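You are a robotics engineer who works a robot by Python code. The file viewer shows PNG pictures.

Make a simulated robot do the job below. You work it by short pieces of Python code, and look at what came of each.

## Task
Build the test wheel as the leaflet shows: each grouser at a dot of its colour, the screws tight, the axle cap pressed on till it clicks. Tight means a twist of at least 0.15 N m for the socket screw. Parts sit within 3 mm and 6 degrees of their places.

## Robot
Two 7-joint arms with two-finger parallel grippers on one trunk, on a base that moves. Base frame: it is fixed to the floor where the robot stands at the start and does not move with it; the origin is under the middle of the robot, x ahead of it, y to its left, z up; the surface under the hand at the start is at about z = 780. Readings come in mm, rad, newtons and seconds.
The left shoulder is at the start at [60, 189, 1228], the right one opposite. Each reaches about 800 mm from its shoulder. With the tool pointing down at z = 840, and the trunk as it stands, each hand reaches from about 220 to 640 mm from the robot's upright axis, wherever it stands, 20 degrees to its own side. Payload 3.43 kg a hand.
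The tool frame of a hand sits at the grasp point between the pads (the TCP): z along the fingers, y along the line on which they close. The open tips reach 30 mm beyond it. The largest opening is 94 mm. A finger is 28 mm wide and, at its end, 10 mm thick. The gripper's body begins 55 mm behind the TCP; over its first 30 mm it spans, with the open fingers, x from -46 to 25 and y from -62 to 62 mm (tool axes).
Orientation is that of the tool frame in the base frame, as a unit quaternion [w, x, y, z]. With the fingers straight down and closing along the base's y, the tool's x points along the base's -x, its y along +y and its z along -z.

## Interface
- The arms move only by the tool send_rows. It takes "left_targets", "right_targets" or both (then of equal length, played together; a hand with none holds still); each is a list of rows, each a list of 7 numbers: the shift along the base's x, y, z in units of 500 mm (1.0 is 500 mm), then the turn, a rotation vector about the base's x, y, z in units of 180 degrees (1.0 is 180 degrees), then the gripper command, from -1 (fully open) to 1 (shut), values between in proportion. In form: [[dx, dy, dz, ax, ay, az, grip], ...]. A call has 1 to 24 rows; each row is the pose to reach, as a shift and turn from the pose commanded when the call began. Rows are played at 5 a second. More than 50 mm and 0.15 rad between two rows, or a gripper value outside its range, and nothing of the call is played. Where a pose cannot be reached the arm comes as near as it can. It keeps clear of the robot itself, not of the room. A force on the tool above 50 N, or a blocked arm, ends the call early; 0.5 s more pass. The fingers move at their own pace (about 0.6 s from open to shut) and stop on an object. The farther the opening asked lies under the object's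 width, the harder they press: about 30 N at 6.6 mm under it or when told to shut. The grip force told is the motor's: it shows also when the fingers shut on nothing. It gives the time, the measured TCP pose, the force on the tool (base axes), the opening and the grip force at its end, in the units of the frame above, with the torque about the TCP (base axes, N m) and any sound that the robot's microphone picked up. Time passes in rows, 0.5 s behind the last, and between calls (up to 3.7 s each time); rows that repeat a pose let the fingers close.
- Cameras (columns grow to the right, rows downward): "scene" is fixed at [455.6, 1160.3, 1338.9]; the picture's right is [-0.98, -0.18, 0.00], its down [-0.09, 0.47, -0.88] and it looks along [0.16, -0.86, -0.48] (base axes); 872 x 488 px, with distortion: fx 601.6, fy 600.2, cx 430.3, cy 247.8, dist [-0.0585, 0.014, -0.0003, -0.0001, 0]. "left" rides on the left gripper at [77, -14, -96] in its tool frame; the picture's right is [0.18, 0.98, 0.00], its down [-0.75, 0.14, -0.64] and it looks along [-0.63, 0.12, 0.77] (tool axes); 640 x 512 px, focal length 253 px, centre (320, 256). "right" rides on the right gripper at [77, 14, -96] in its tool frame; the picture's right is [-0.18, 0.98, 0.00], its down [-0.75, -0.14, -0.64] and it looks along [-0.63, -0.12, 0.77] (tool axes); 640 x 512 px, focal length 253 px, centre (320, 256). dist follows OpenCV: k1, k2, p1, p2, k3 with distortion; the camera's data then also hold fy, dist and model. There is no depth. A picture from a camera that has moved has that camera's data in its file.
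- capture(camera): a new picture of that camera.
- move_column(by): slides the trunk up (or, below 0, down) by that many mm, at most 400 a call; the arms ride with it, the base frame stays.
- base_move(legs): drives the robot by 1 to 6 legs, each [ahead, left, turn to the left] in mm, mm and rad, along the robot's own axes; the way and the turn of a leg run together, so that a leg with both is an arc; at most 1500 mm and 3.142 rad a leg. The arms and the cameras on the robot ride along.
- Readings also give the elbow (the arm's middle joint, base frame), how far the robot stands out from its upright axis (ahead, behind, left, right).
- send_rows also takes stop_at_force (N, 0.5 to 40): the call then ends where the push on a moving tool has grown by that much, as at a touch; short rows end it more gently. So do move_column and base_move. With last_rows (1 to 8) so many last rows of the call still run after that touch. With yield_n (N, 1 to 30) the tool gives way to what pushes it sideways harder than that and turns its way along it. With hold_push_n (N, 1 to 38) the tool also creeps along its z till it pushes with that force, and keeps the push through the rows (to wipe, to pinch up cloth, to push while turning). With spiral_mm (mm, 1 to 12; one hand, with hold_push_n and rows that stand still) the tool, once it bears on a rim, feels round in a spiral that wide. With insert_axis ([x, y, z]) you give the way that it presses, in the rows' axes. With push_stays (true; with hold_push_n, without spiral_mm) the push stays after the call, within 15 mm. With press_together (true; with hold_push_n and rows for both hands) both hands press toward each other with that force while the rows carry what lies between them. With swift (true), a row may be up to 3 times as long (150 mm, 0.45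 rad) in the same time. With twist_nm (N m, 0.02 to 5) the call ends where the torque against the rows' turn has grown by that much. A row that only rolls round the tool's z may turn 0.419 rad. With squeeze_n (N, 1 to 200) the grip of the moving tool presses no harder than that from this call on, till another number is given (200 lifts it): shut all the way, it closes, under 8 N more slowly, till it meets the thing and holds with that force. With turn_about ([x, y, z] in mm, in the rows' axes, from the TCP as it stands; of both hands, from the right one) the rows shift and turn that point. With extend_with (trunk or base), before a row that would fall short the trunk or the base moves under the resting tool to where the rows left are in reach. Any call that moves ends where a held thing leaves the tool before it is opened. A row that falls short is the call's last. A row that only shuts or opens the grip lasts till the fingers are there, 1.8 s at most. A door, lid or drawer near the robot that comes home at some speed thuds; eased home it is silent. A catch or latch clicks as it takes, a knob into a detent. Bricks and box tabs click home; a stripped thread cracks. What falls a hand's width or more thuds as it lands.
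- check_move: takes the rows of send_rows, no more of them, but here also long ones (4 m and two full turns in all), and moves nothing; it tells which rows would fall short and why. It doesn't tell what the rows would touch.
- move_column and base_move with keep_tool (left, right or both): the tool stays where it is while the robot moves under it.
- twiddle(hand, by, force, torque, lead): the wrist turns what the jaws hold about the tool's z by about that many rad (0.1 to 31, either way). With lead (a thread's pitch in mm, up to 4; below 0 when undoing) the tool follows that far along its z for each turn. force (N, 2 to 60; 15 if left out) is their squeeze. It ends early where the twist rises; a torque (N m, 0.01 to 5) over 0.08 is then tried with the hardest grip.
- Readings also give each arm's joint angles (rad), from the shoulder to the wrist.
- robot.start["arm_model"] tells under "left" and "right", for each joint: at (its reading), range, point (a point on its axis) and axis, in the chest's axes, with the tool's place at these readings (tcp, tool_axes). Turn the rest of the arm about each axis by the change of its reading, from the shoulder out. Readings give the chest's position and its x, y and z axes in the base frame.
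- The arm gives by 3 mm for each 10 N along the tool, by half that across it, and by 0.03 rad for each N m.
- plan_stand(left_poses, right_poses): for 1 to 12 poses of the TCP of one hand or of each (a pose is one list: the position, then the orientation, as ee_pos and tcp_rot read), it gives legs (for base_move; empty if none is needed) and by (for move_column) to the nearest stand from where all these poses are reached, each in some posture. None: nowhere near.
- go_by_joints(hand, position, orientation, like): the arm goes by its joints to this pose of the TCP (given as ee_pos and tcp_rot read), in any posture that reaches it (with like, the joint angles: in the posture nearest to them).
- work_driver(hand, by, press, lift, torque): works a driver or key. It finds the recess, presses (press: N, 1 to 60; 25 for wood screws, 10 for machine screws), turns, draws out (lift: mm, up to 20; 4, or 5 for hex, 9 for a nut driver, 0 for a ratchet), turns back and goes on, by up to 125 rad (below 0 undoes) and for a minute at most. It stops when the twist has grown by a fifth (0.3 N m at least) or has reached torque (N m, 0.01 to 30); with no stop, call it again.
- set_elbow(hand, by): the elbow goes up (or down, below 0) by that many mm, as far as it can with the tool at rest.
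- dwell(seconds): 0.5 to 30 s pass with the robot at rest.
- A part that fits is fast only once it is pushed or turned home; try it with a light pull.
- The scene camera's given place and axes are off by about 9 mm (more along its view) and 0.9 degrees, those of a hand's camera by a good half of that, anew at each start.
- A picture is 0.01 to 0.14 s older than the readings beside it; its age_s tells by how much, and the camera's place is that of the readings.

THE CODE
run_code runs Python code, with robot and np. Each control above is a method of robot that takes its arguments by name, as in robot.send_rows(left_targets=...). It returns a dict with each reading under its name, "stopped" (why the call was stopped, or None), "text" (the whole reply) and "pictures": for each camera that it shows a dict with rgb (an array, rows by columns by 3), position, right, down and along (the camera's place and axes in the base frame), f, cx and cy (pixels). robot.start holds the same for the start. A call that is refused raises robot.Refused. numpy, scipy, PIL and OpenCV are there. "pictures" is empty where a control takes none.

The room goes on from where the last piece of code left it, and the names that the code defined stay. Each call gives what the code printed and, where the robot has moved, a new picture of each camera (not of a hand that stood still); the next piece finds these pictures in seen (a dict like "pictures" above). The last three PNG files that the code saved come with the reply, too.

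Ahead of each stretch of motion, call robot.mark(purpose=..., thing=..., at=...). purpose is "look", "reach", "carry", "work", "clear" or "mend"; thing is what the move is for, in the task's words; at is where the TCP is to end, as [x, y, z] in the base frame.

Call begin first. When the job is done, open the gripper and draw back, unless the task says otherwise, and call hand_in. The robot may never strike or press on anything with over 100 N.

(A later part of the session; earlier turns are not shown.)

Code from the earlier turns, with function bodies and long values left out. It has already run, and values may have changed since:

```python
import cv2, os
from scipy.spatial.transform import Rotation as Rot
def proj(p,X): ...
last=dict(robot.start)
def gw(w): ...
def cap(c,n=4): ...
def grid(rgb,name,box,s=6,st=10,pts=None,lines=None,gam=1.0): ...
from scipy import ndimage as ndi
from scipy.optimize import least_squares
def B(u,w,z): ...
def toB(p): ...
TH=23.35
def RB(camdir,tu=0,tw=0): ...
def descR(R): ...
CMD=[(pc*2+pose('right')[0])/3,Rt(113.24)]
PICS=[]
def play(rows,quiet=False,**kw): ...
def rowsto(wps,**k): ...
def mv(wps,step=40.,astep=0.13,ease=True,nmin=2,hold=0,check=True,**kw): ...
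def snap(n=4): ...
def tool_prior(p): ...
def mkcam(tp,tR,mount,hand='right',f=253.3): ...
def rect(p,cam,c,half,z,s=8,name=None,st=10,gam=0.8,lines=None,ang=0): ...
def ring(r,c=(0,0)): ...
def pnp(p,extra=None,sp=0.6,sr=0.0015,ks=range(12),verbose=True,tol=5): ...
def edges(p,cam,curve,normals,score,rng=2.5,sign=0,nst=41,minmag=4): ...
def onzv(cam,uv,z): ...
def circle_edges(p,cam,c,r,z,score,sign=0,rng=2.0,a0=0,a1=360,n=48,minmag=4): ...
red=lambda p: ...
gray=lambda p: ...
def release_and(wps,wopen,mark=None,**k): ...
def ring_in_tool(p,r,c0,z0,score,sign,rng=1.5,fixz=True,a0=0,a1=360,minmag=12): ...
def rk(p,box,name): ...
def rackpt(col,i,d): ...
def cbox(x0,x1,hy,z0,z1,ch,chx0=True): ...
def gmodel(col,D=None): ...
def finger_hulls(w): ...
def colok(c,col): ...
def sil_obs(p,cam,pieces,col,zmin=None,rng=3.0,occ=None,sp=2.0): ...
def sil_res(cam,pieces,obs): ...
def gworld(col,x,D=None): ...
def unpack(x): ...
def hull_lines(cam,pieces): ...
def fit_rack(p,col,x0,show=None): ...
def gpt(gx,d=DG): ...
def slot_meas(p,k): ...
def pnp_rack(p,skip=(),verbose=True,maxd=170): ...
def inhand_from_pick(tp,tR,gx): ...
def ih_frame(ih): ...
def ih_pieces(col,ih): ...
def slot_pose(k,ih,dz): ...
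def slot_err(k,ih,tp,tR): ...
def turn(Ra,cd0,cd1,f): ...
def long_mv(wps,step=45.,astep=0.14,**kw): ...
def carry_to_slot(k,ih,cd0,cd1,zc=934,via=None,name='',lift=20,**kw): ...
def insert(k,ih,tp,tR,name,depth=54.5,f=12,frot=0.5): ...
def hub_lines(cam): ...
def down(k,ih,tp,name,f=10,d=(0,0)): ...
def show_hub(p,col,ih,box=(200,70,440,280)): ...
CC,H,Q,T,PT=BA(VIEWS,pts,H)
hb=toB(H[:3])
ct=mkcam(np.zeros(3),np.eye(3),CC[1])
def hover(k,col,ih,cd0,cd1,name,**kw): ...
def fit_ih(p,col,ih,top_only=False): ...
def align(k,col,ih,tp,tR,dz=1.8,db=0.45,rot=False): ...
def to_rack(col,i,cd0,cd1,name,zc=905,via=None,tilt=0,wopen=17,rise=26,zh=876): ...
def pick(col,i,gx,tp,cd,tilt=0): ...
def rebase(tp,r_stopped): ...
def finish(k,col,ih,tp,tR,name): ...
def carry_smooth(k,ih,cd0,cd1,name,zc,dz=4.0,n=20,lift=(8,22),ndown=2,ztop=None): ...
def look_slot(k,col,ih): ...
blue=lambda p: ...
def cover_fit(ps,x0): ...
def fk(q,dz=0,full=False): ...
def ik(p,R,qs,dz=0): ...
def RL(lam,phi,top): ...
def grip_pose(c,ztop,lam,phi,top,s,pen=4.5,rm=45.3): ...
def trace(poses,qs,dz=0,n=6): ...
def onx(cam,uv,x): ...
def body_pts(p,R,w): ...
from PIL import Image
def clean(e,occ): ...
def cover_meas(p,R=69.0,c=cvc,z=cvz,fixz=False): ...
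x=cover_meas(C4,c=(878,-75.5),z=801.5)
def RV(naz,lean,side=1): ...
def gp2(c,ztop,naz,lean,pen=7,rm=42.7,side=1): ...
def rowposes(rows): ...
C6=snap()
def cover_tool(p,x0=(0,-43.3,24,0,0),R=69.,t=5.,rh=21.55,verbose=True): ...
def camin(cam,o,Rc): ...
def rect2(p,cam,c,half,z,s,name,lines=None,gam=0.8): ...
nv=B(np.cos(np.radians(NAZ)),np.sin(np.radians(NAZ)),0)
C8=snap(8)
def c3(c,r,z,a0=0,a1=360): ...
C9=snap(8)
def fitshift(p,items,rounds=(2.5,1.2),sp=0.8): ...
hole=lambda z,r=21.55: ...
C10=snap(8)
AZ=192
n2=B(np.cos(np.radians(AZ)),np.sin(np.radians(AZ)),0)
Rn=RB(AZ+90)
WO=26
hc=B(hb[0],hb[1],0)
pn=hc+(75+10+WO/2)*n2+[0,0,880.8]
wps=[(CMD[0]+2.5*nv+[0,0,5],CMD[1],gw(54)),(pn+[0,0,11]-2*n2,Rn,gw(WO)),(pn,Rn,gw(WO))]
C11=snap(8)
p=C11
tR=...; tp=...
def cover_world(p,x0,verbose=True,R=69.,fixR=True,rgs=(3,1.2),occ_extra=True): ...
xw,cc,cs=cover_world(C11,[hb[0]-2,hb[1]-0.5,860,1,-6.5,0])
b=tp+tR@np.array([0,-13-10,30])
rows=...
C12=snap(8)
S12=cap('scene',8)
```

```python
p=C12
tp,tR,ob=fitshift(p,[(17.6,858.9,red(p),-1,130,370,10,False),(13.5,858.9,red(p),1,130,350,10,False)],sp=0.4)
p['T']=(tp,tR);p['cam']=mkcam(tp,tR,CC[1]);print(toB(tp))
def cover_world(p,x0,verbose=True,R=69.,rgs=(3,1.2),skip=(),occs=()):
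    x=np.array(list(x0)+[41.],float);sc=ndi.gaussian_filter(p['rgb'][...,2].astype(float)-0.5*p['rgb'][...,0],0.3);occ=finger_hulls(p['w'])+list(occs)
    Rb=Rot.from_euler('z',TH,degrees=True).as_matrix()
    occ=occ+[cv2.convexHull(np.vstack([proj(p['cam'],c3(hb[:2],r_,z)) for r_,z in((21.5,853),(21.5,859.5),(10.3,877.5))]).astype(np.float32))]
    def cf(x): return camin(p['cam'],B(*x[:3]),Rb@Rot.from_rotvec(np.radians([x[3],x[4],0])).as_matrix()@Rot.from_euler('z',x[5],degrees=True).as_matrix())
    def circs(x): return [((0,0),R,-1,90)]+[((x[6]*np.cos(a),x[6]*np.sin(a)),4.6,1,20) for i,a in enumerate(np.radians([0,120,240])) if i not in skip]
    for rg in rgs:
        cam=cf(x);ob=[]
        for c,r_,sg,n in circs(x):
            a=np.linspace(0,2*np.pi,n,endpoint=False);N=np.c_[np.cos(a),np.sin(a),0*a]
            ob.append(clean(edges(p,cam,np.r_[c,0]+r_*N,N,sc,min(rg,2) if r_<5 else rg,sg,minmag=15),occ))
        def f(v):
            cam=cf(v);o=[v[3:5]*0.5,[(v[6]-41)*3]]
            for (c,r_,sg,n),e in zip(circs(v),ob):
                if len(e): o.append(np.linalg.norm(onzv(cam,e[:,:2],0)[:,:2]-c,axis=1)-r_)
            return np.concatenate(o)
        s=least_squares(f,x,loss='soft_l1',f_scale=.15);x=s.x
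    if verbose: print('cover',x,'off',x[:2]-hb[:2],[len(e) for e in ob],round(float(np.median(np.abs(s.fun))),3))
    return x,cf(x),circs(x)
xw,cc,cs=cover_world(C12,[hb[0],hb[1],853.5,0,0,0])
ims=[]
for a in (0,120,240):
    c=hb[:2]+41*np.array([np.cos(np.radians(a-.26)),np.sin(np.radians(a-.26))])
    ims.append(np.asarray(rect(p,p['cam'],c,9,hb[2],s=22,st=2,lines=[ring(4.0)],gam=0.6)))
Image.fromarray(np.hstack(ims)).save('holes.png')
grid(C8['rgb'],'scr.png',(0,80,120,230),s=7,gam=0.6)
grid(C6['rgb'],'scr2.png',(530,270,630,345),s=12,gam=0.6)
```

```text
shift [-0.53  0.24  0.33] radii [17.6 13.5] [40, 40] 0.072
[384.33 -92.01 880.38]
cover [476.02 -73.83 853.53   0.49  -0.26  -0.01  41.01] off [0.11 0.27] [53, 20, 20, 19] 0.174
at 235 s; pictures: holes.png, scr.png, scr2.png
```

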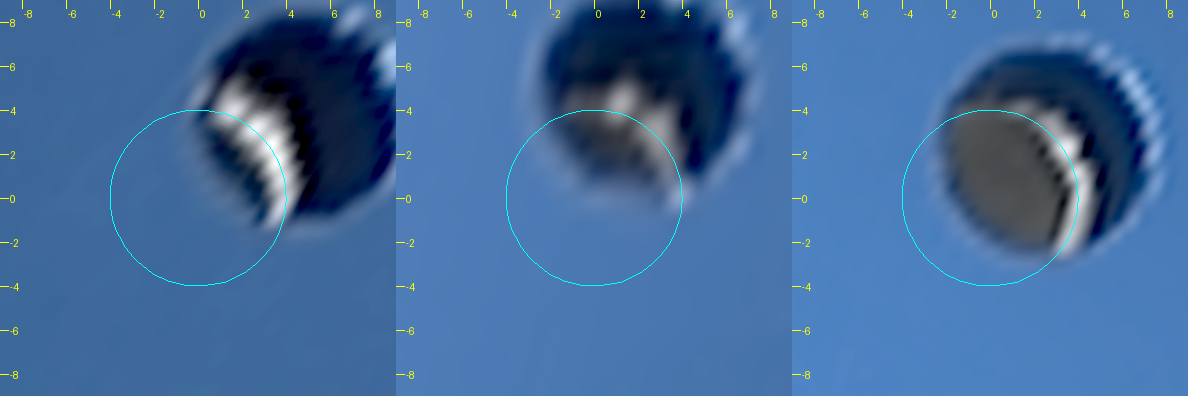

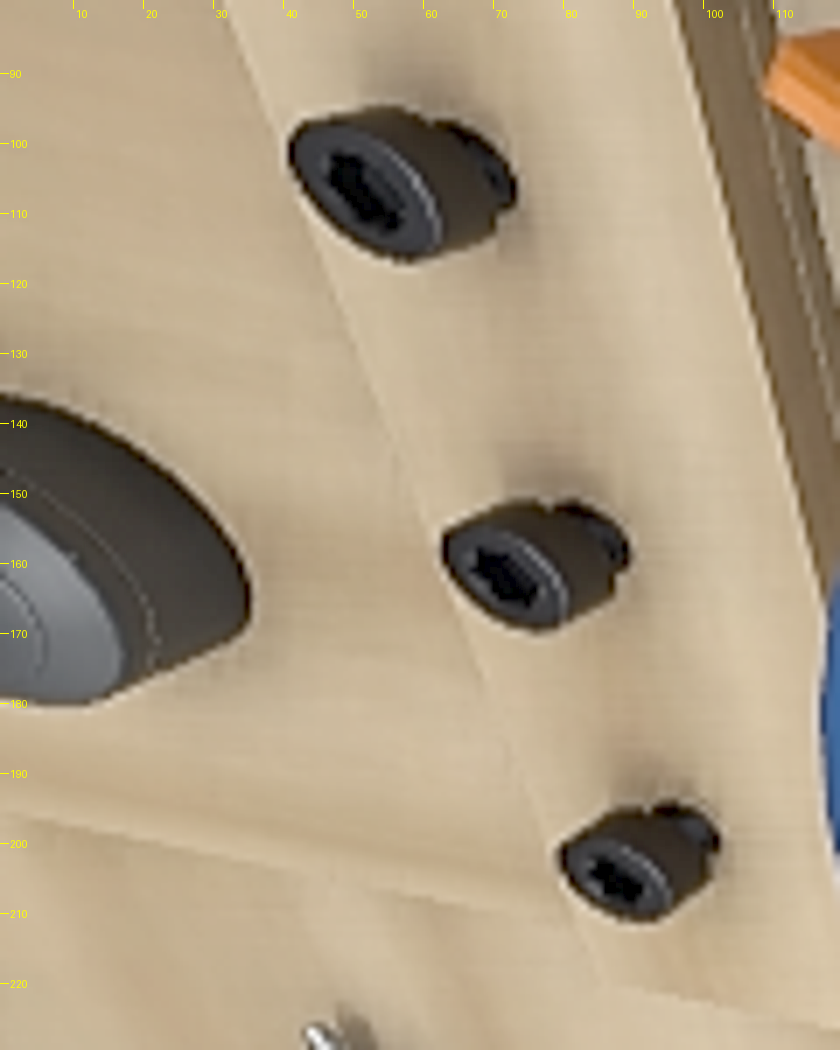

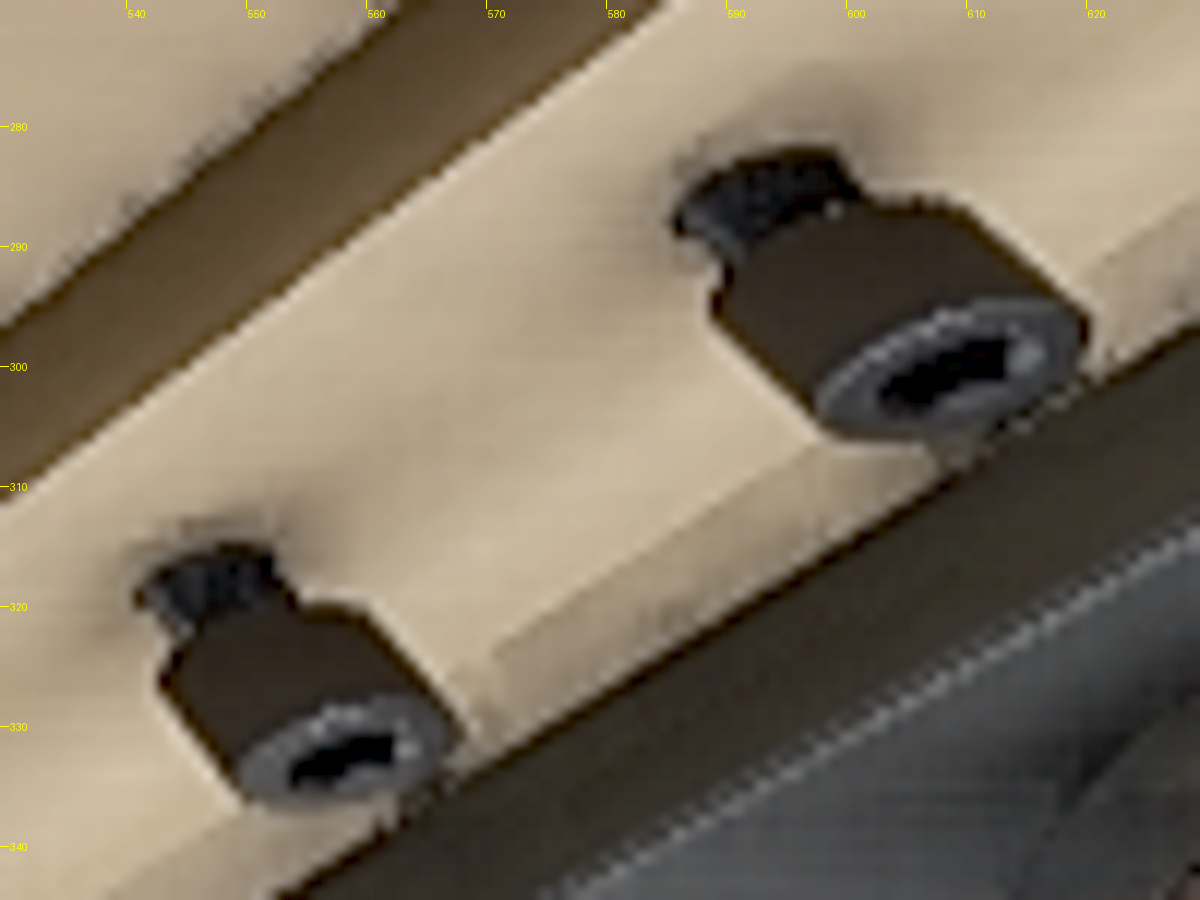

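```python
def cyl_hull(cam,c,ax,r,h,n=72):
    "c: centre of the top face, ax: unit vector down the axis"
    e1=np.cross(ax,[0,1.,0.01]);e1/=np.linalg.norm(e1);e2=np.cross(ax,e1);a=np.linspace(0,2*np.pi,n,endpoint=False)
    ringp=r*(np.outer(np.cos(a),e1)+np.outer(np.sin(a),e2));ch=0.5
    V=np.vstack([c+ringp*(r-ch)/r,c+ax*ch+ringp,c+ax*(h-0.3)+ringp,c+ax*h+ringp*(r-0.3)/r])
    return cv2.convexHull(proj(cam,V).astype(np.float32))
def hull_edges(p,hull,sc,rng=2.5,minmag=12,n=60,occ=()):
    P_=hull[:,0].astype(float);P_=np.vstack([P_,P_[:1]]);s=np.r_[0,np.cumsum(np.linalg.norm(np.diff(P_,axis=0),axis=1))]
    t=np.linspace(0,s[-1],n,endpoint=False);f=lambda t:np.c_[np.interp(t%s[-1],s,P_[:,0]),np.interp(t%s[-1],s,P_[:,1])]
    X=f(t);T=f(t+.7)-f(t-.7);N=np.c_[T[:,1],-T[:,0]];N/=np.linalg.norm(N,axis=1)[:,None];N*=np.sign(((X-X.mean(0))*N).sum(1))[:,None]
    d=np.linspace(-rng,rng,41);U=X[:,None]+d[None,:,None]*N[:,None]
    g=np.gradient(ndi.map_coordinates(sc,[U[...,1],U[...,0]],order=3,mode='nearest'),d,axis=1);out=[]
    for i in range(n):
        j=g[i].argmax()
        if 0<j<40 and g[i,j]>minmag and 2<U[i,j,0]<637 and 2<U[i,j,1]<509 and all(cv2.pointPolygonTest(o,tuple(map(float,U[i,j])),True)<-1.5 for o in occ): out.append(U[i,j])
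    return np.array(out).reshape(-1,2)
DN=np.array([0,0,-1.])
def head_fit(ps,x0,r=6.5,h=8.,free=(0,1,2),shank=(4.5,7),verbose=True,rgs=(3.5,1.5),minmag=12):
    x=np.array(list(x0)+[r,h],float);free=list(free)
    for rg in rgs:
        ob=[]
        for p in ps:
            c=B(*x[:3]);occ=finger_hulls(p['w'])
            if shank: occ=occ+[cyl_hull(p['cam'],c+DN*(x[4]+shank[1]-2),DN,shank[0],2)]
            ob.append(hull_edges(p,cyl_hull(p['cam'],c,DN,x[3],x[4]),gray(p),rg,occ=occ,minmag=minmag))
        def f(v):
            y=x.copy();y[free]=v;o=[]
            for p,e in zip(ps,ob):
                hl=cyl_hull(p['cam'],B(*y[:3]),DN,y[3],y[4]);o+=[cv2.pointPolygonTest(hl,tuple(map(float,q)),True) for q in e]
            return np.array(o)
        def jac(v): return np.array([(f(v+dv)-f(v-dv))/0.1 for dv in 0.05*np.eye(len(v))]).T
        s=least_squares(f,x[free],jac=jac,loss='soft_l1',f_scale=0.3);x[free]=s.x
    if verbose: print('head',x,[len(e) for e in ob],'med px %.2f'%np.median(np.abs(s.fun)))
    return x
tp_,tR_,_=fitshift(C9,[(70,hb[2],gray(C9),-1,225,320,25,False),(17.6,858.9,red(C9),-1,-10,75,10,False),(13.5,858.9,red(C9),1,-60,50,10,False)]);C9['cam']=mkcam(tp_,tR_,CC[1])
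SCR=[]
for s0 in ((626.4,-91.5,807.8),(627.2,-51.3,807.8),(628,-11.6,807.8)):
    ps=[]
    for p in PICS:
        if 'cam' not in p or p is C10: continue
        uv=proj(p['cam'],B(*s0)[None])[0];d=B(*s0)-p['cam']['position']
        if d@p['cam']['along']>0 and 15<uv[0]<625 and 15<uv[1]<340 and np.linalg.norm(d)<300 and all(cv2.pointPolygonTest(o,tuple(map(float,uv)),True)<-12 for o in finger_hulls(p['w'])) and p is not C11 and p is not C12: ps.append(p)
    print(len(ps));SCR.append(head_fit(ps,s0,free=(0,1,2,3,4)))
```

```text
shift [-1.12 -1.19  0.37] radii [70.  17.6 13.5] [35, 21, 31] 0.088
26
head [626.5  -90.87 809.     6.41   8.39] [41, 22, 44, 44, 45, 43, 44, 44, 43, 41, 42, 44, 43, 44, 44, 45, 43, 43, 44, 43, 45, 21, 45, 36, 45, 46] med px 0.19
23
head [627.42 -50.8  808.92   6.41   8.2 ] [41, 44, 44, 45, 43, 45, 45, 44, 43, 43, 45, 44, 44, 46, 44, 44, 46, 43, 45, 47, 38, 46, 46] med px 0.18
17
head [628.41 -10.72 808.76   6.38   8.51] [45, 45, 45, 45, 44, 43, 46, 44, 44, 46, 47, 43, 42, 44, 42, 45, 46] med px 0.15
at 235 s; pictures: none, as the robot has not moved
```

```python
CMD[0]=B(385.2,-93.3,879.5)
OV=6.5
def to_screw(i,camdir,pre):
    s=SCR[i];R=RB(camdir);h=B(s[0],s[1],808.8+30+6)
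    robot.mark(purpose="reach",thing="socket screw",at=[float(v) for v in B(s[0],s[1],808.8+30-OV)])
    return h,R
h,Rs1=to_screw(0,240,None)
Rm=lambda a:RB(a)
wps=[(CMD[0]+2*n2+[0,0,8],CMD[1],gw(26)),(B(415,-100,914),Rm(275),gw(25)),(B(480,-102,921),Rm(262),gw(24)),(B(560,-96,905),Rm(248),gw(23)),(h+B(-6,0,14),Rs1,gw(22)),(h,Rs1,gw(22))]
r=mv(wps,step=36,hold=1)
D1=snap(8);pnp(D1)
x=head_fit([D1],SCR[0][:3],r=6.42,h=8.3,free=(0,1));x=head_fit([D1],SCR[0][:3],r=6.42,h=8.3,free=(0,1,2))
tp,tR=D1['T'];print('head in tool',tR.T@(B(*x[:3])-tp))
grid(D1['rgb'],'d1.png',(250,150,380,260),s=9,gam=0.7,lines=[cyl_hull(D1['cam'],B(*x[:3]),DN,6.42,8.3)[:,0]])
```

```text
Traceback (most recent call last):
  File "code110", line 11, in <module>
    r=mv(wps,step=36,hold=1)
  File "code20", line 34, in mv
    assert t.startswith('every row'),t
           ~~~~~~~~~~~~^^^^^^^^^^^^^
AssertionError: right hand would fall short: row 7 (row 7: the arm can't take that pose from this posture; short by 31.0 mm and 0.07 rad; another posture of the arm reaches the last pose; with extend_with the robot looks for a place from which the rows are in reach)
at 235 s; pictures: scene
```

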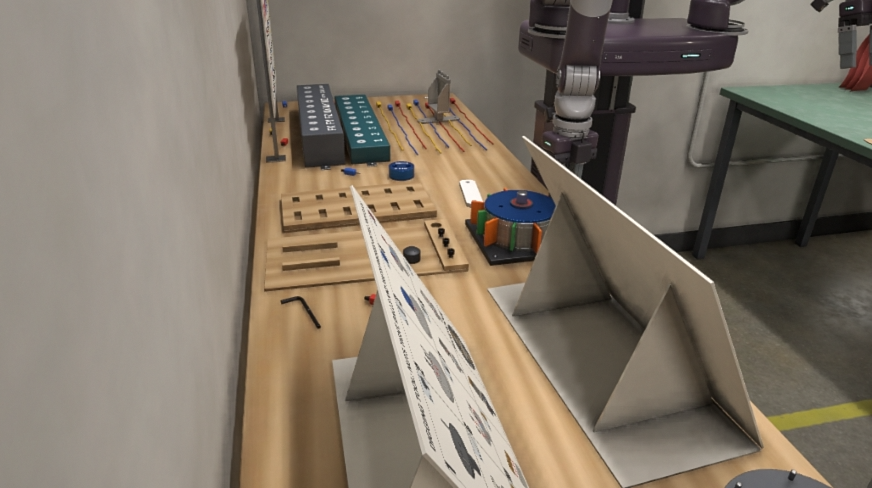

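```python
def tryrows(wps,**k):
    rows=rowsto(wps,**k);t=robot.check_move(right_targets=rows)['text'];return rows,t
rows,t=tryrows(wps,step=36,astep=.13)
qs=np.array(last['right_joint angles'])
for (p_,R_,w_),(q,e) in zip(rowposes(rows),trace([a[:2] for a in rowposes(rows)],qs,n=2)): print(toB(p_).round(),descR(R_).round(),q.round(2),round(e,1))
for st in (24,28,32,40,45):
    print(st,tryrows(wps,step=st,astep=.13)[1][:120])
```

```text
[387. -95. 891.] [281.   0.  -0.] [ 0.27  0.71  0.56  2.12  0.   -0.24 -0.47] 0.0
[411. -99. 911.] [276.   0.  -0.] [ 0.37  0.64  0.54  2.15  0.   -0.19 -0.48] 0.0
[ 444. -101.  917.] [269.  -0.  -0.] [ 0.5   0.61  0.54  2.12  0.   -0.13 -0.49] 0.0
[ 478. -102.  921.] [262.  -0.  -0.] [ 0.61  0.6   0.54  2.06  0.01 -0.06 -0.49] 0.0
[ 512. -100.  915.] [256.  -0.  -0.] [ 0.7   0.66  0.49  2.    0.09 -0.01 -0.55] 0.0
[545. -97. 908.] [251.  -0.  -0.] [ 0.78  0.67  0.54  1.86 -0.01  0.07 -0.43] 0.0
[575. -95. 893.] [246.  -0.  -0.] [ 0.84  0.74  0.54  1.73 -0.01  0.13 -0.41] 0.0
[603. -92. 872.] [242.  -0.  -0.] [ 0.88  0.82  0.54  1.6  -0.    0.17 -0.4 ] 0.0
[622. -91. 854.] [240.  -0.  -0.] [ 0.91  0.9   0.54  1.49 -0.    0.21 -0.39] 0.0
[626. -91. 845.] [240.  -0.  -0.] [ 0.92  0.93  0.55  1.45 -0.    0.21 -0.4 ] 0.0
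24 every row is in reach
28 every row is in reach
32 every row is in reach
40 every row is in reach
45 every row is in reach
at 235 s; pictures: scene
```

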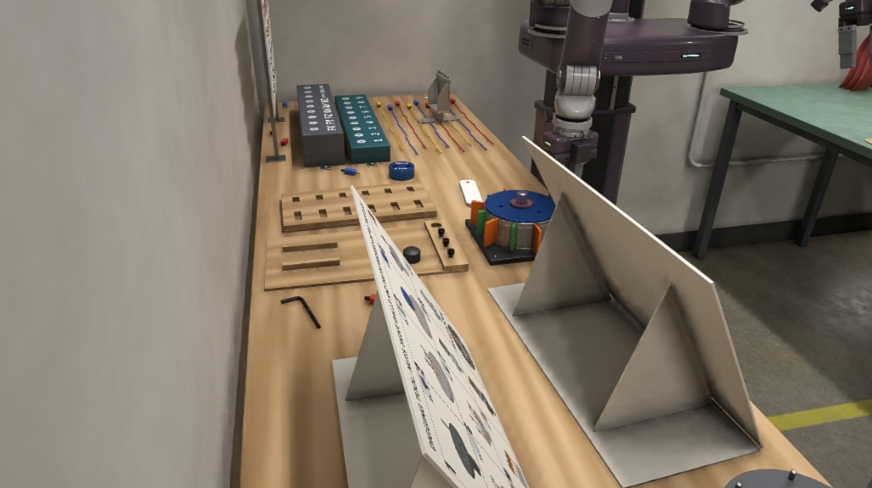

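```python
r=mv(wps,step=32,hold=1)
D1=snap(8);pnp(D1)
x=head_fit([D1],SCR[0][:3],r=6.42,h=8.3,free=(0,1));x=head_fit([D1],SCR[0][:3],r=6.42,h=8.3,free=(0,1,2))
tp,tR=D1['T'];print('head in tool',tR.T@(B(*x[:3])-tp))
grid(D1['rgb'],'d1.png',(250,150,380,260),s=9,gam=0.7,lines=[cyl_hull(D1['cam'],B(*x[:3]),DN,6.42,8.3)[:,0]])
```

```text
t 238.1 cmd [626.5  -90.87 844.8 ] [240.  -0.  -0.] | read [626.83 -89.58 845.3 ] [240.    -0.18  -0.54] | cam [626.83 -89.58 845.3 ] [240.    -0.18  -0.54]
   F [-0.57 -0.3   0.2 ] T [-0.    0.02  0.01] w 23.4 gf 0.1 q [0.916, 1.038, 0.323, 1.599, -0.035, 0.187, -0.36] chest z 1231.2 stopped None
pnp [] [626.93 -89.28 845.4 ] [239.97  -0.11  -0.59] shift [0. 0. 0.] res px 0.00
head [626.34 -90.59 809.     6.42   8.3 ] [45] med px 0.09
head [626.82 -90.07 807.83   6.42   8.3 ] [45] med px 0.12
head in tool [ 0.37 -0.16 37.57]
at 238 s; pictures: scene, right, d1.png
```

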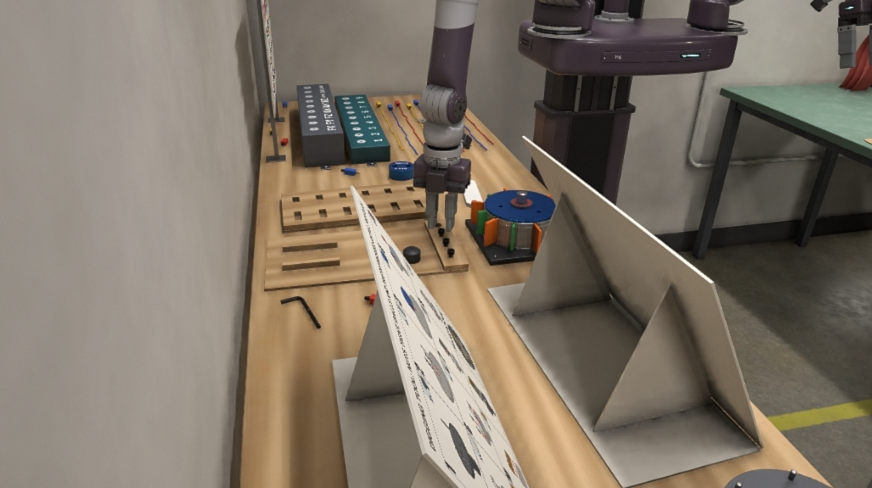

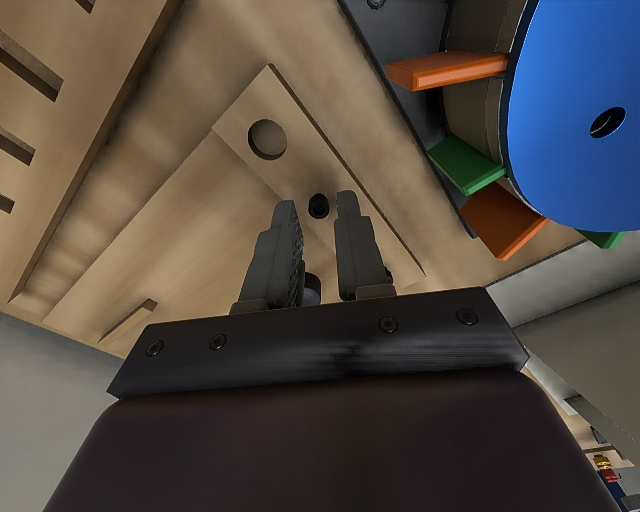

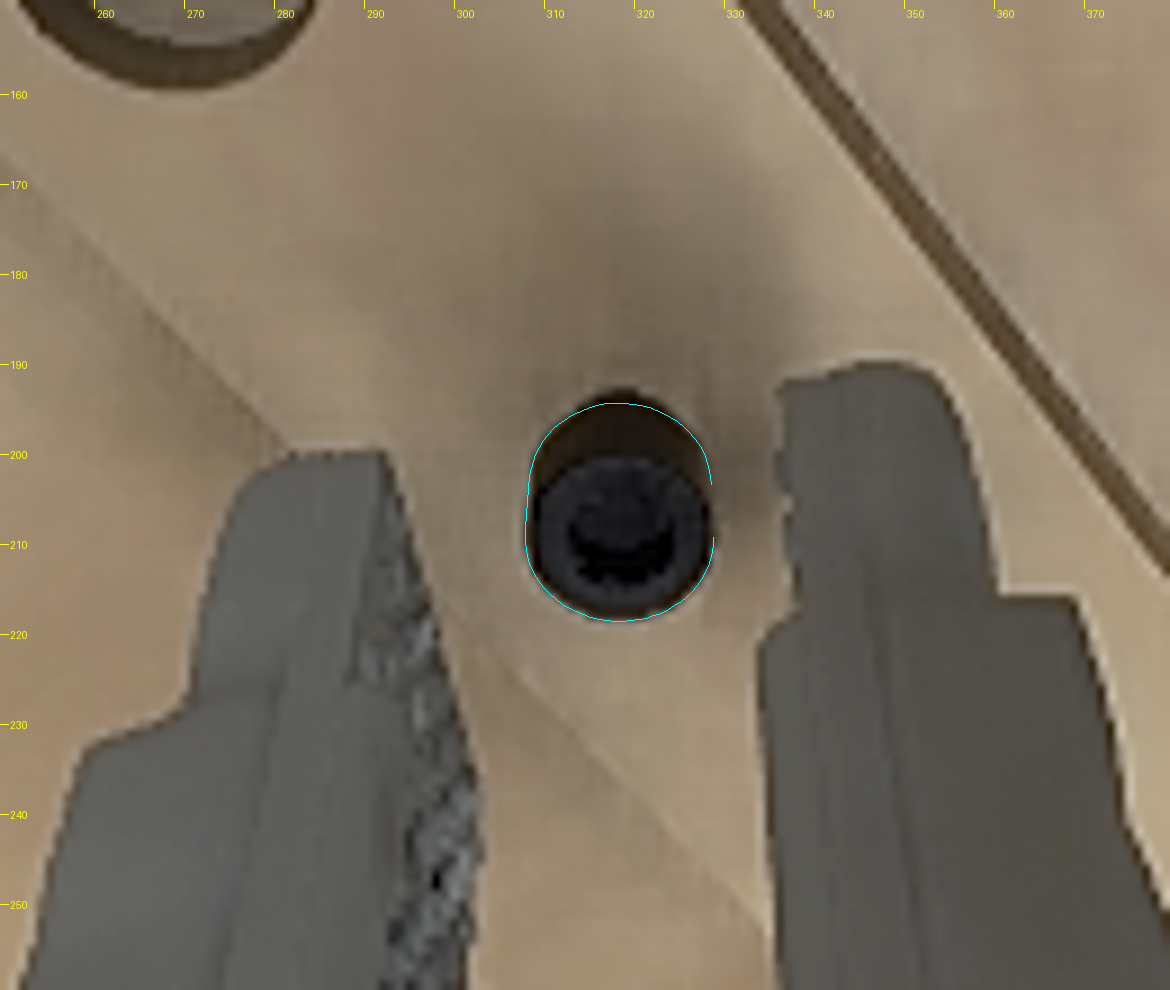

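```python
pk=B(626.3,-91.0,809-OV+30-0.3)
rows=rowsto([(pk,Rs1,gw(21))],step=7);rows+=[rows[-1],rows[-1][:6]+[1.0]]
r=play(rows)
D2=snap(8);pnp(D2)
def held_head(p,z0=23.5,verbose=True):
    "head in the tool frame from its top face's near and far silhouette"
    x=np.array([0,0,z0]);occ=[]
    return x
tp,tR=D2['T']
L=[cyl_hull(ct,np.array([0,0,23.5]),np.array([0,0,1.]),6.42,8.3)[:,0],cyl_hull(ct,np.array([0,0,31.5]),np.array([0,0,1.]),4,16)[:,0]]
grid(D2['rgb'],'d2.png',(280,170,355,245),s=14,gam=0.55,lines=L)
```

```text
t 239.6 cmd [626.3 -91.  832.2] [240.  -0.   0.] | read [626.03 -89.67 830.9 ] [240.    -0.04  -0.25] | cam [626.03 -89.67 830.9 ] [240.    -0.04  -0.25]
   F [ 0.45  0.79 -0.2 ] T [0.01 0.03 0.  ] w 11.8 gf 30.1 q [0.92, 1.077, 0.328, 1.571, -0.023, 0.169, -0.375] chest z 1231.2 stopped None
pnp [] [626.21 -89.62 831.99] [240.05  -0.06  -0.29] shift [0. 0. 0.] res px 0.00
at 240 s; pictures: scene, right, d2.png
```

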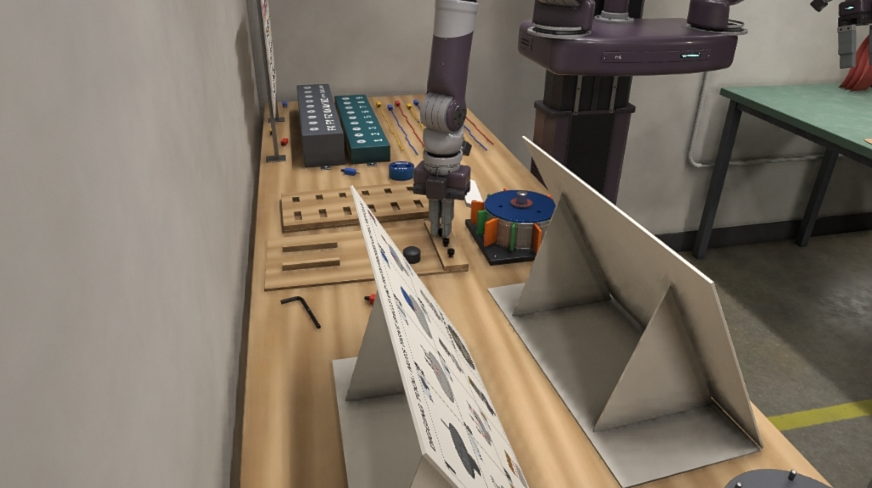

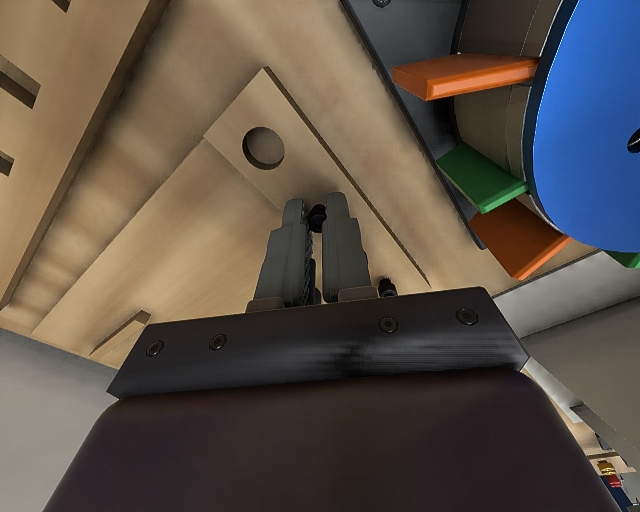

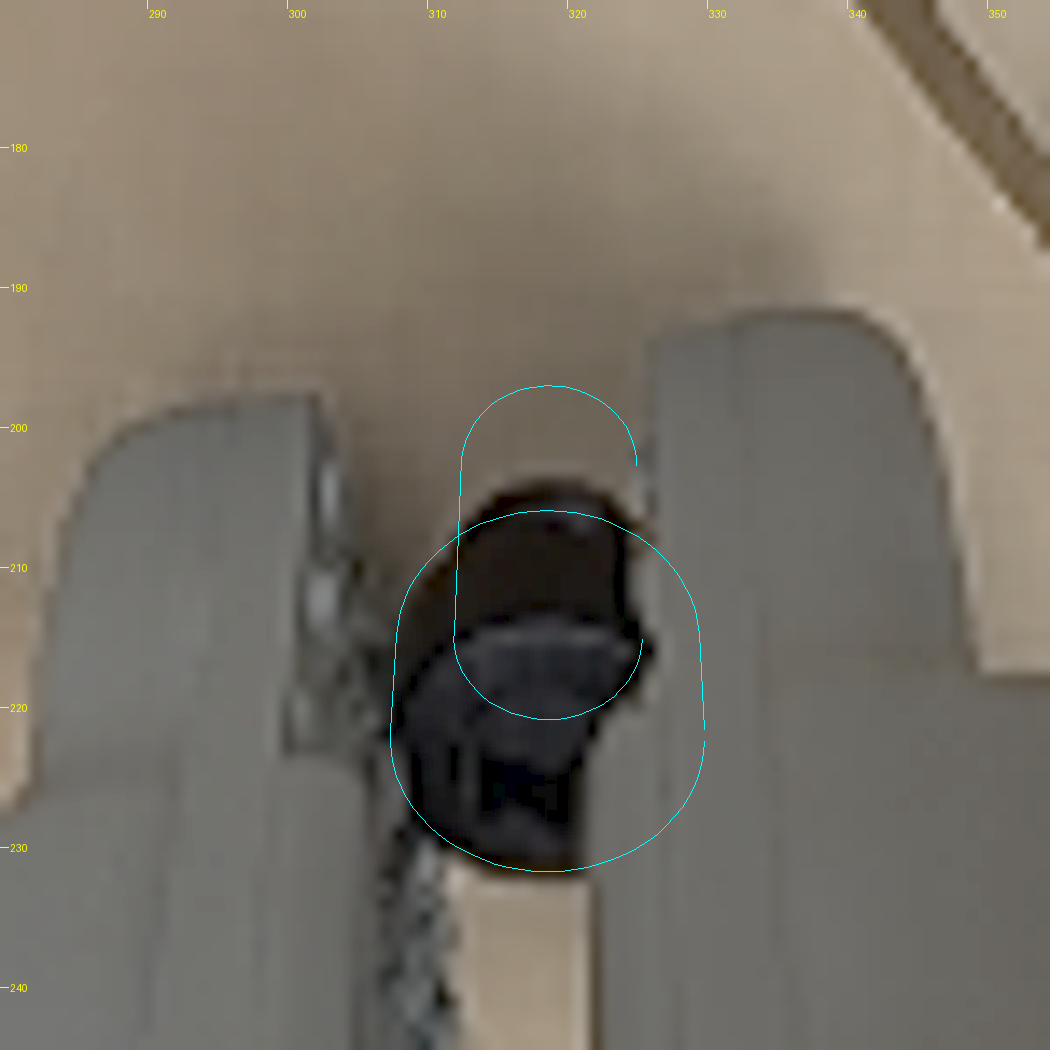

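```python
ZC=853.3
HOLE={a:hb[:2]+np.array([0.05,0.12])+41*np.array([np.cos(np.radians(a-.15)),np.sin(np.radians(a-.15))]) for a in(0,120,240)}
def carry_screw(a,R,via):
    h=B(*HOLE[a],ZC+47.5+4.5)
    robot.mark(purpose="carry",thing="socket screw",at=[float(v) for v in B(*HOLE[a],ZC+47.5-5)])
    wps=[(CMD[0]+[0,0,16],CMD[1],1.0)]+[(B(*v),R,1.0) for v in via]+[(h+[0,0,9],R,1.0),(h,R,1.0)]
    for st in (28,26,30,24,32):
        rows,t=tryrows(wps,step=st,astep=.13)
        if t.startswith('every'): break
    assert t.startswith('every'),t
    rows=[list(np.array([0,0,4])/500)+[0,0,0,1.0]]+rows+[rows[-1]] if rows[0][2]*500>7 else rows+[rows[-1]]
    print([toB(a_[0]).round().tolist() for a_ in rowposes(rows)])
    return play(rows)
r=carry_screw(240,Rs1,[(612,-95,888),(570,-104,914),(490,-110,919)])
D3=snap(12);pnp(D3)
Image.fromarray(D3['rgb']).resize((1280,1024),Image.LANCZOS).save('d3.png')
```

```text
[[626.0, -91.0, 836.0], [626.0, -91.0, 843.0], [620.0, -93.0, 867.0], [608.0, -96.0, 891.0], [584.0, -101.0, 905.0], [559.0, -105.0, 915.0], [532.0, -107.0, 916.0], [504.0, -109.0, 918.0], [477.0, -110.0, 917.0], [455.0, -109.0, 914.0], [455.0, -109.0, 905.0], [455.0, -109.0, 905.0]]
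t 242.7 cmd [ 455.37 -109.43  905.3 ] [240.  -0.   0.] | read [ 456.42 -109.14  905.4 ] [240.    -0.04  -0.25] | cam [ 456.42 -109.14  905.4 ] [240.    -0.04  -0.25]
   F [ 0.09 -0.04  0.  ] T [-0.03  0.03  0.03] w 11.8 gf 29.7 q [0.559, 0.585, 0.63, 2.049, 0.019, -0.117, -0.054] chest z 1227.2 stopped None
pnp [] [ 455.86 -108.92  905.19] [239.98  -0.09  -0.32] shift [0. 0. 0.] res px 0.00
at 243 s; pictures: scene, right, d3.png
```

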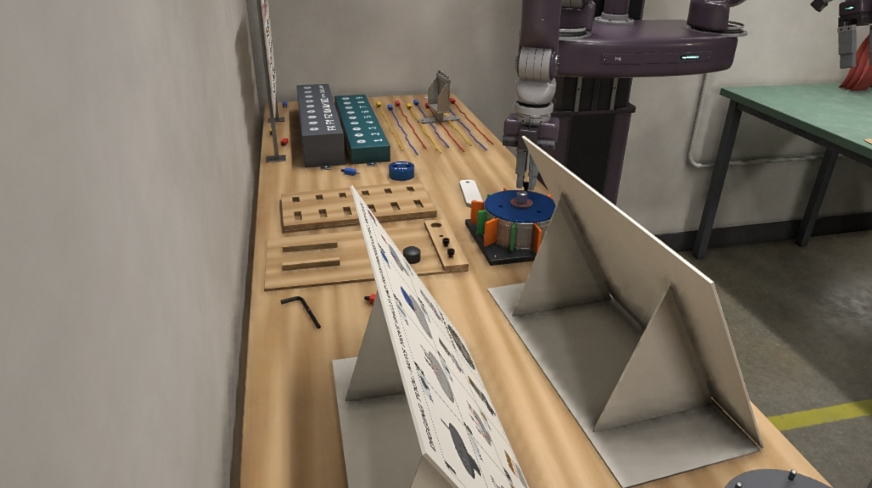

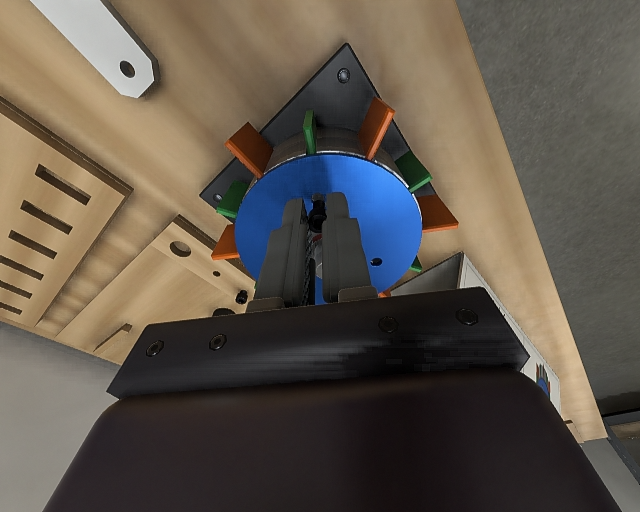

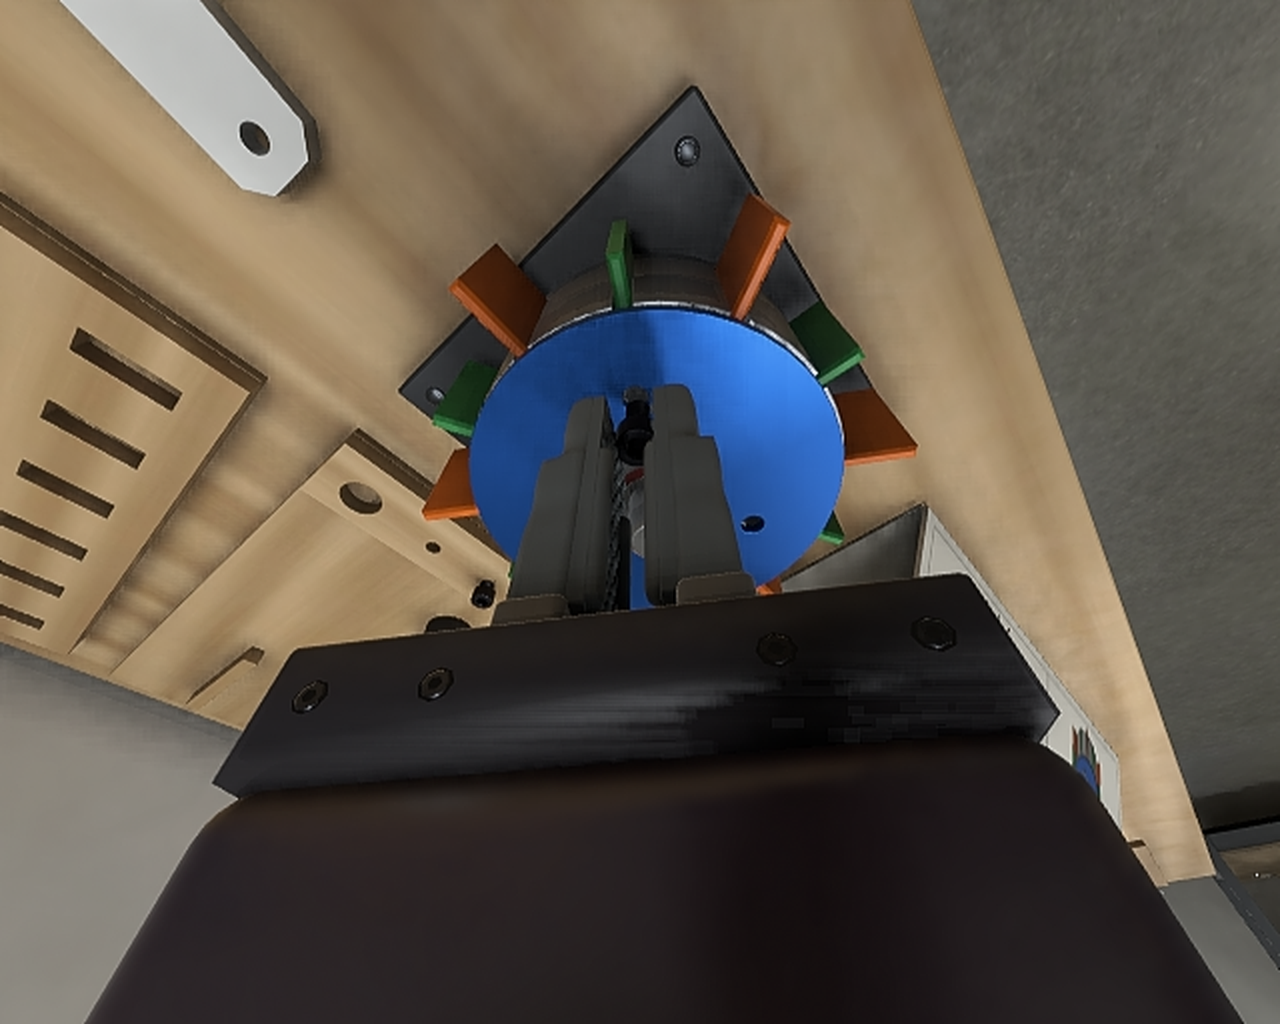

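```python
def cov_pose(p,skip=(),sp=0.6,verbose=True,minmag=15,extra_occ=()):
    "tool position from the cover's top rim and free holes"
    tp0,tR0=tool_prior(p);e=np.zeros(3);occ=finger_hulls(p['w'])+list(extra_occ)
    sc=ndi.gaussian_filter(p['rgb'][...,2].astype(float)-0.5*p['rgb'][...,0],0.3)
    cs=[(hb[:2]+[0.05,0.12],69.,-1,100)]+[(HOLE[a],4.6,1,20) for a in HOLE if a not in skip]
    for rg in (2.5,1.2):
        cam=mkcam(tp0+e,tR0,CC[1])
        oc=occ+[cv2.convexHull(np.vstack([proj(cam,c3(hb[:2],r_,z)) for r_,z in((21.5,853),(21.5,859.5),(10.3,877.5))]).astype(np.float32))]
        ob=[clean(circle_edges(p,cam,c,r_,ZC,sc,sg,rng=min(rg,1.8) if r_<5 else rg,n=n,minmag=minmag),oc) for c,r_,sg,n in cs]
        def f(v):
            cam=mkcam(tp0+v,tR0,CC[1]);o=[v/sp*0.2]
            for (c,r_,sg,n),q in zip(cs,ob):
                if len(q): o.append(np.linalg.norm(onzv(cam,q[:,:2],ZC)[:,:2]-B(*c,0)[:2],axis=1)-r_)
            return np.concatenate(o)
        s=least_squares(f,e,loss='soft_l1',f_scale=.15);e=s.x
    p['T']=(tp0+e,tR0);p['cam']=mkcam(tp0+e,tR0,CC[1])
    if verbose: print('pose',toB(tp0+e),descR(tR0),'shift',toB(e),[len(q) for q in ob],round(float(np.median(np.abs(s.fun))),3))
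    return p['T']
tp,tR=cov_pose(D3,skip=(240,))
print('hole in tool',tR.T@(B(*HOLE[240],ZC)-tp))
Z=np.array([0,0,1.])
cl=lambda h:np.vstack([h[:,0],h[:1,0]])
L=[cl(cyl_hull(ct,np.array([0,0,23.3]),Z,6.42,8.3)),cl(cyl_hull(ct,np.array([0,0,31.3]),Z,4,16)),proj(D3['cam'],c3(HOLE[240],4.6,ZC))]
grid(D3['rgb'],'d3a.png',(295,182,345,242),s=18,gam=0.5,lines=L)
grid(D3['rgb'],'d3b.png',(295,182,345,242),s=18,gam=0.5)
Sx=cap('scene',12);grid(Sx['rgb'],'sx.png',(505,165,550,215),s=20,gam=0.7,lines=[proj(Q['S'],np.array([tp+tR@[0,0,23.3],tp+tR@[0,0,47.3]]))])
```

```text
pose [ 455.03 -108.55  904.82] [239.98  -0.09  -0.32] shift [-0.83  0.37 -0.37] [60, 0, 6] 0.136
hole in tool [ 0.31 -0.66 51.52]
at 243 s; pictures: d3a.png, d3b.png, sx.png
```

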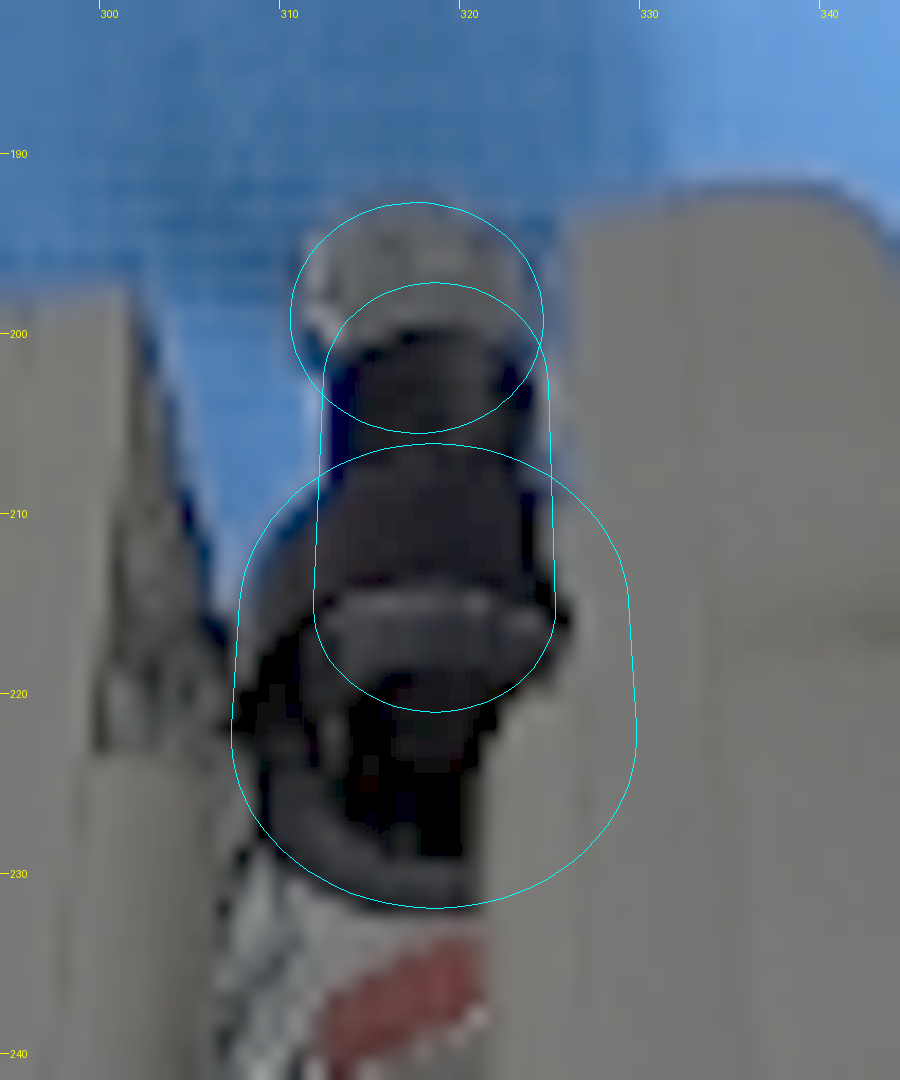

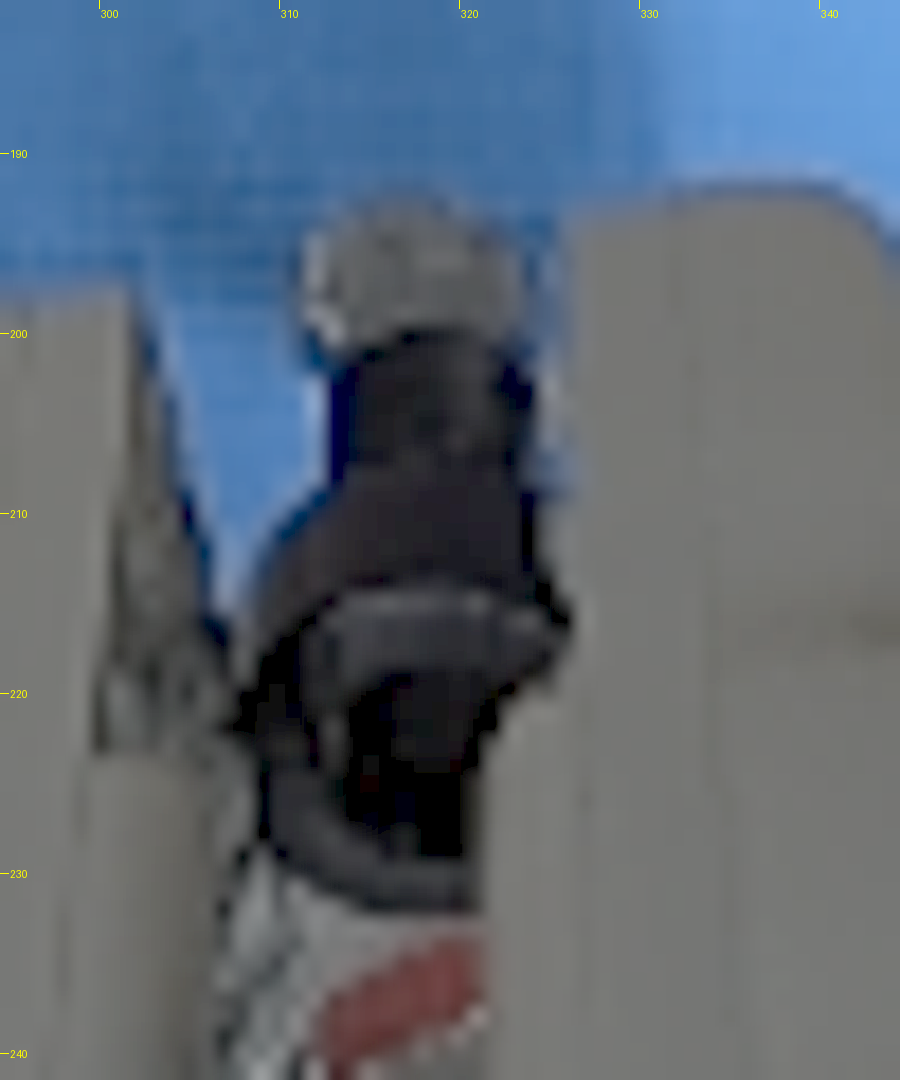

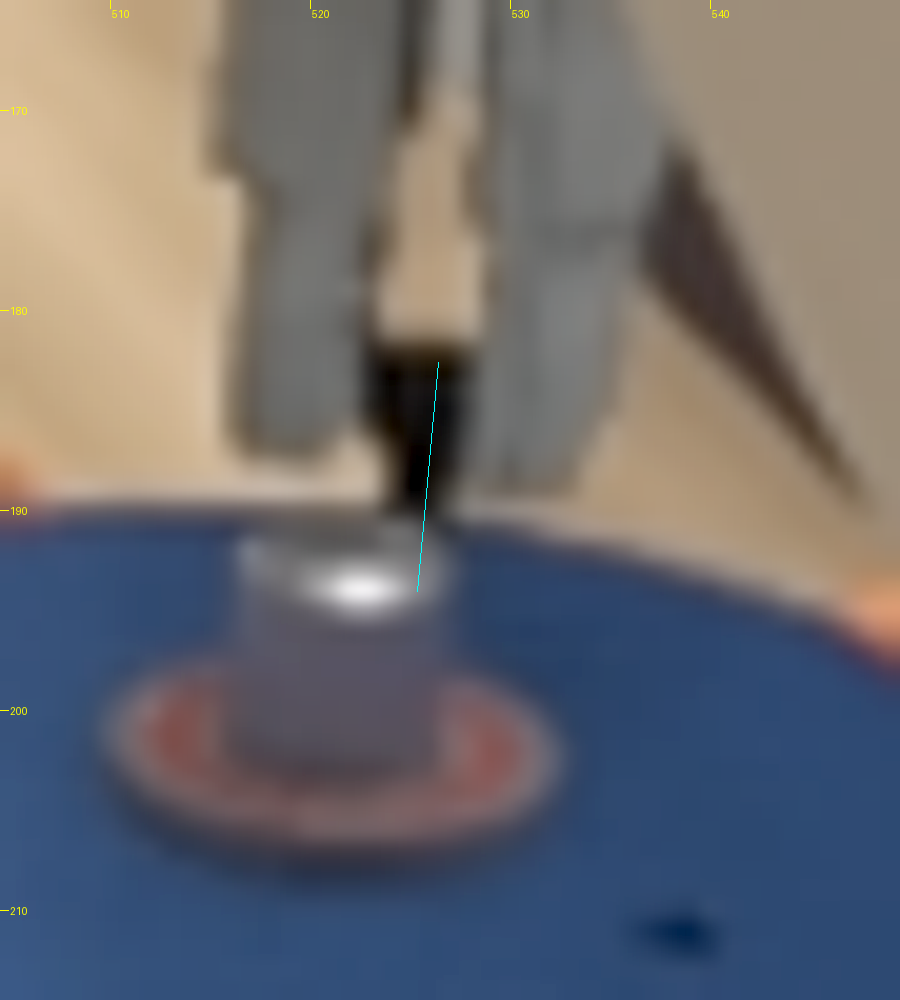

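```python
d=0.75*(Rs1@np.array([0.3,-0.66,0]))
p0=CMD[0].copy()
rows=[list((d*min(1,a/3)+[0,0,-a])/500)+[0,0,0,1.0] for a in (1.5,3.5,5,6.5,8,9.5,11,12.5,14,15.5,17)]
r=play(rows,stop_at_force=3)
D4=snap(12);tp,tR=cov_pose(D4,skip=(240,));print('hole in tool',tR.T@(B(*HOLE[240],ZC)-tp))
L=[cl(cyl_hull(ct,np.array([0,0,23.3]),Z,6.42,8.3)),proj(D4['cam'],c3(HOLE[240],4.6,ZC))]
grid(D4['rgb'],'d4a.png',(295,182,345,242),s=18,gam=0.5,lines=L)
```

```text
t 245.4 cmd [ 455.68 -109.88  888.3 ] [240.  -0.   0.] | read [ 454.52 -108.75  890.  ] [240.    -0.15  -0.29] | cam [ 454.52 -108.75  890.  ] [240.    -0.15  -0.29]
   F [-0.29 -1.94 -1.7 ] T [-0.07  0.03  0.04] w 11.8 gf 29.6 q [0.555, 0.634, 0.648, 2.011, 0.019, -0.145, -0.051] chest z 1227.1 stopped stopped in row 11 (right hand): the force on the tool changed by as much as was asked; the commanded pose now lies on the row's line, as far along as the tool got
  >> stopped in row 11 (right hand): the force on the tool changed by as much as was asked; the commanded pose now lies on the row's line, as far along as the tool got
pose [ 454.57 -109.21  889.53] [239.96  -0.15  -0.36] shift [-0.21  0.06 -0.68] [61, 0, 0] 0.09
hole in tool [-0.45 -0.77 36.22]
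at 245 s; pictures: scene, right, d4a.png
```

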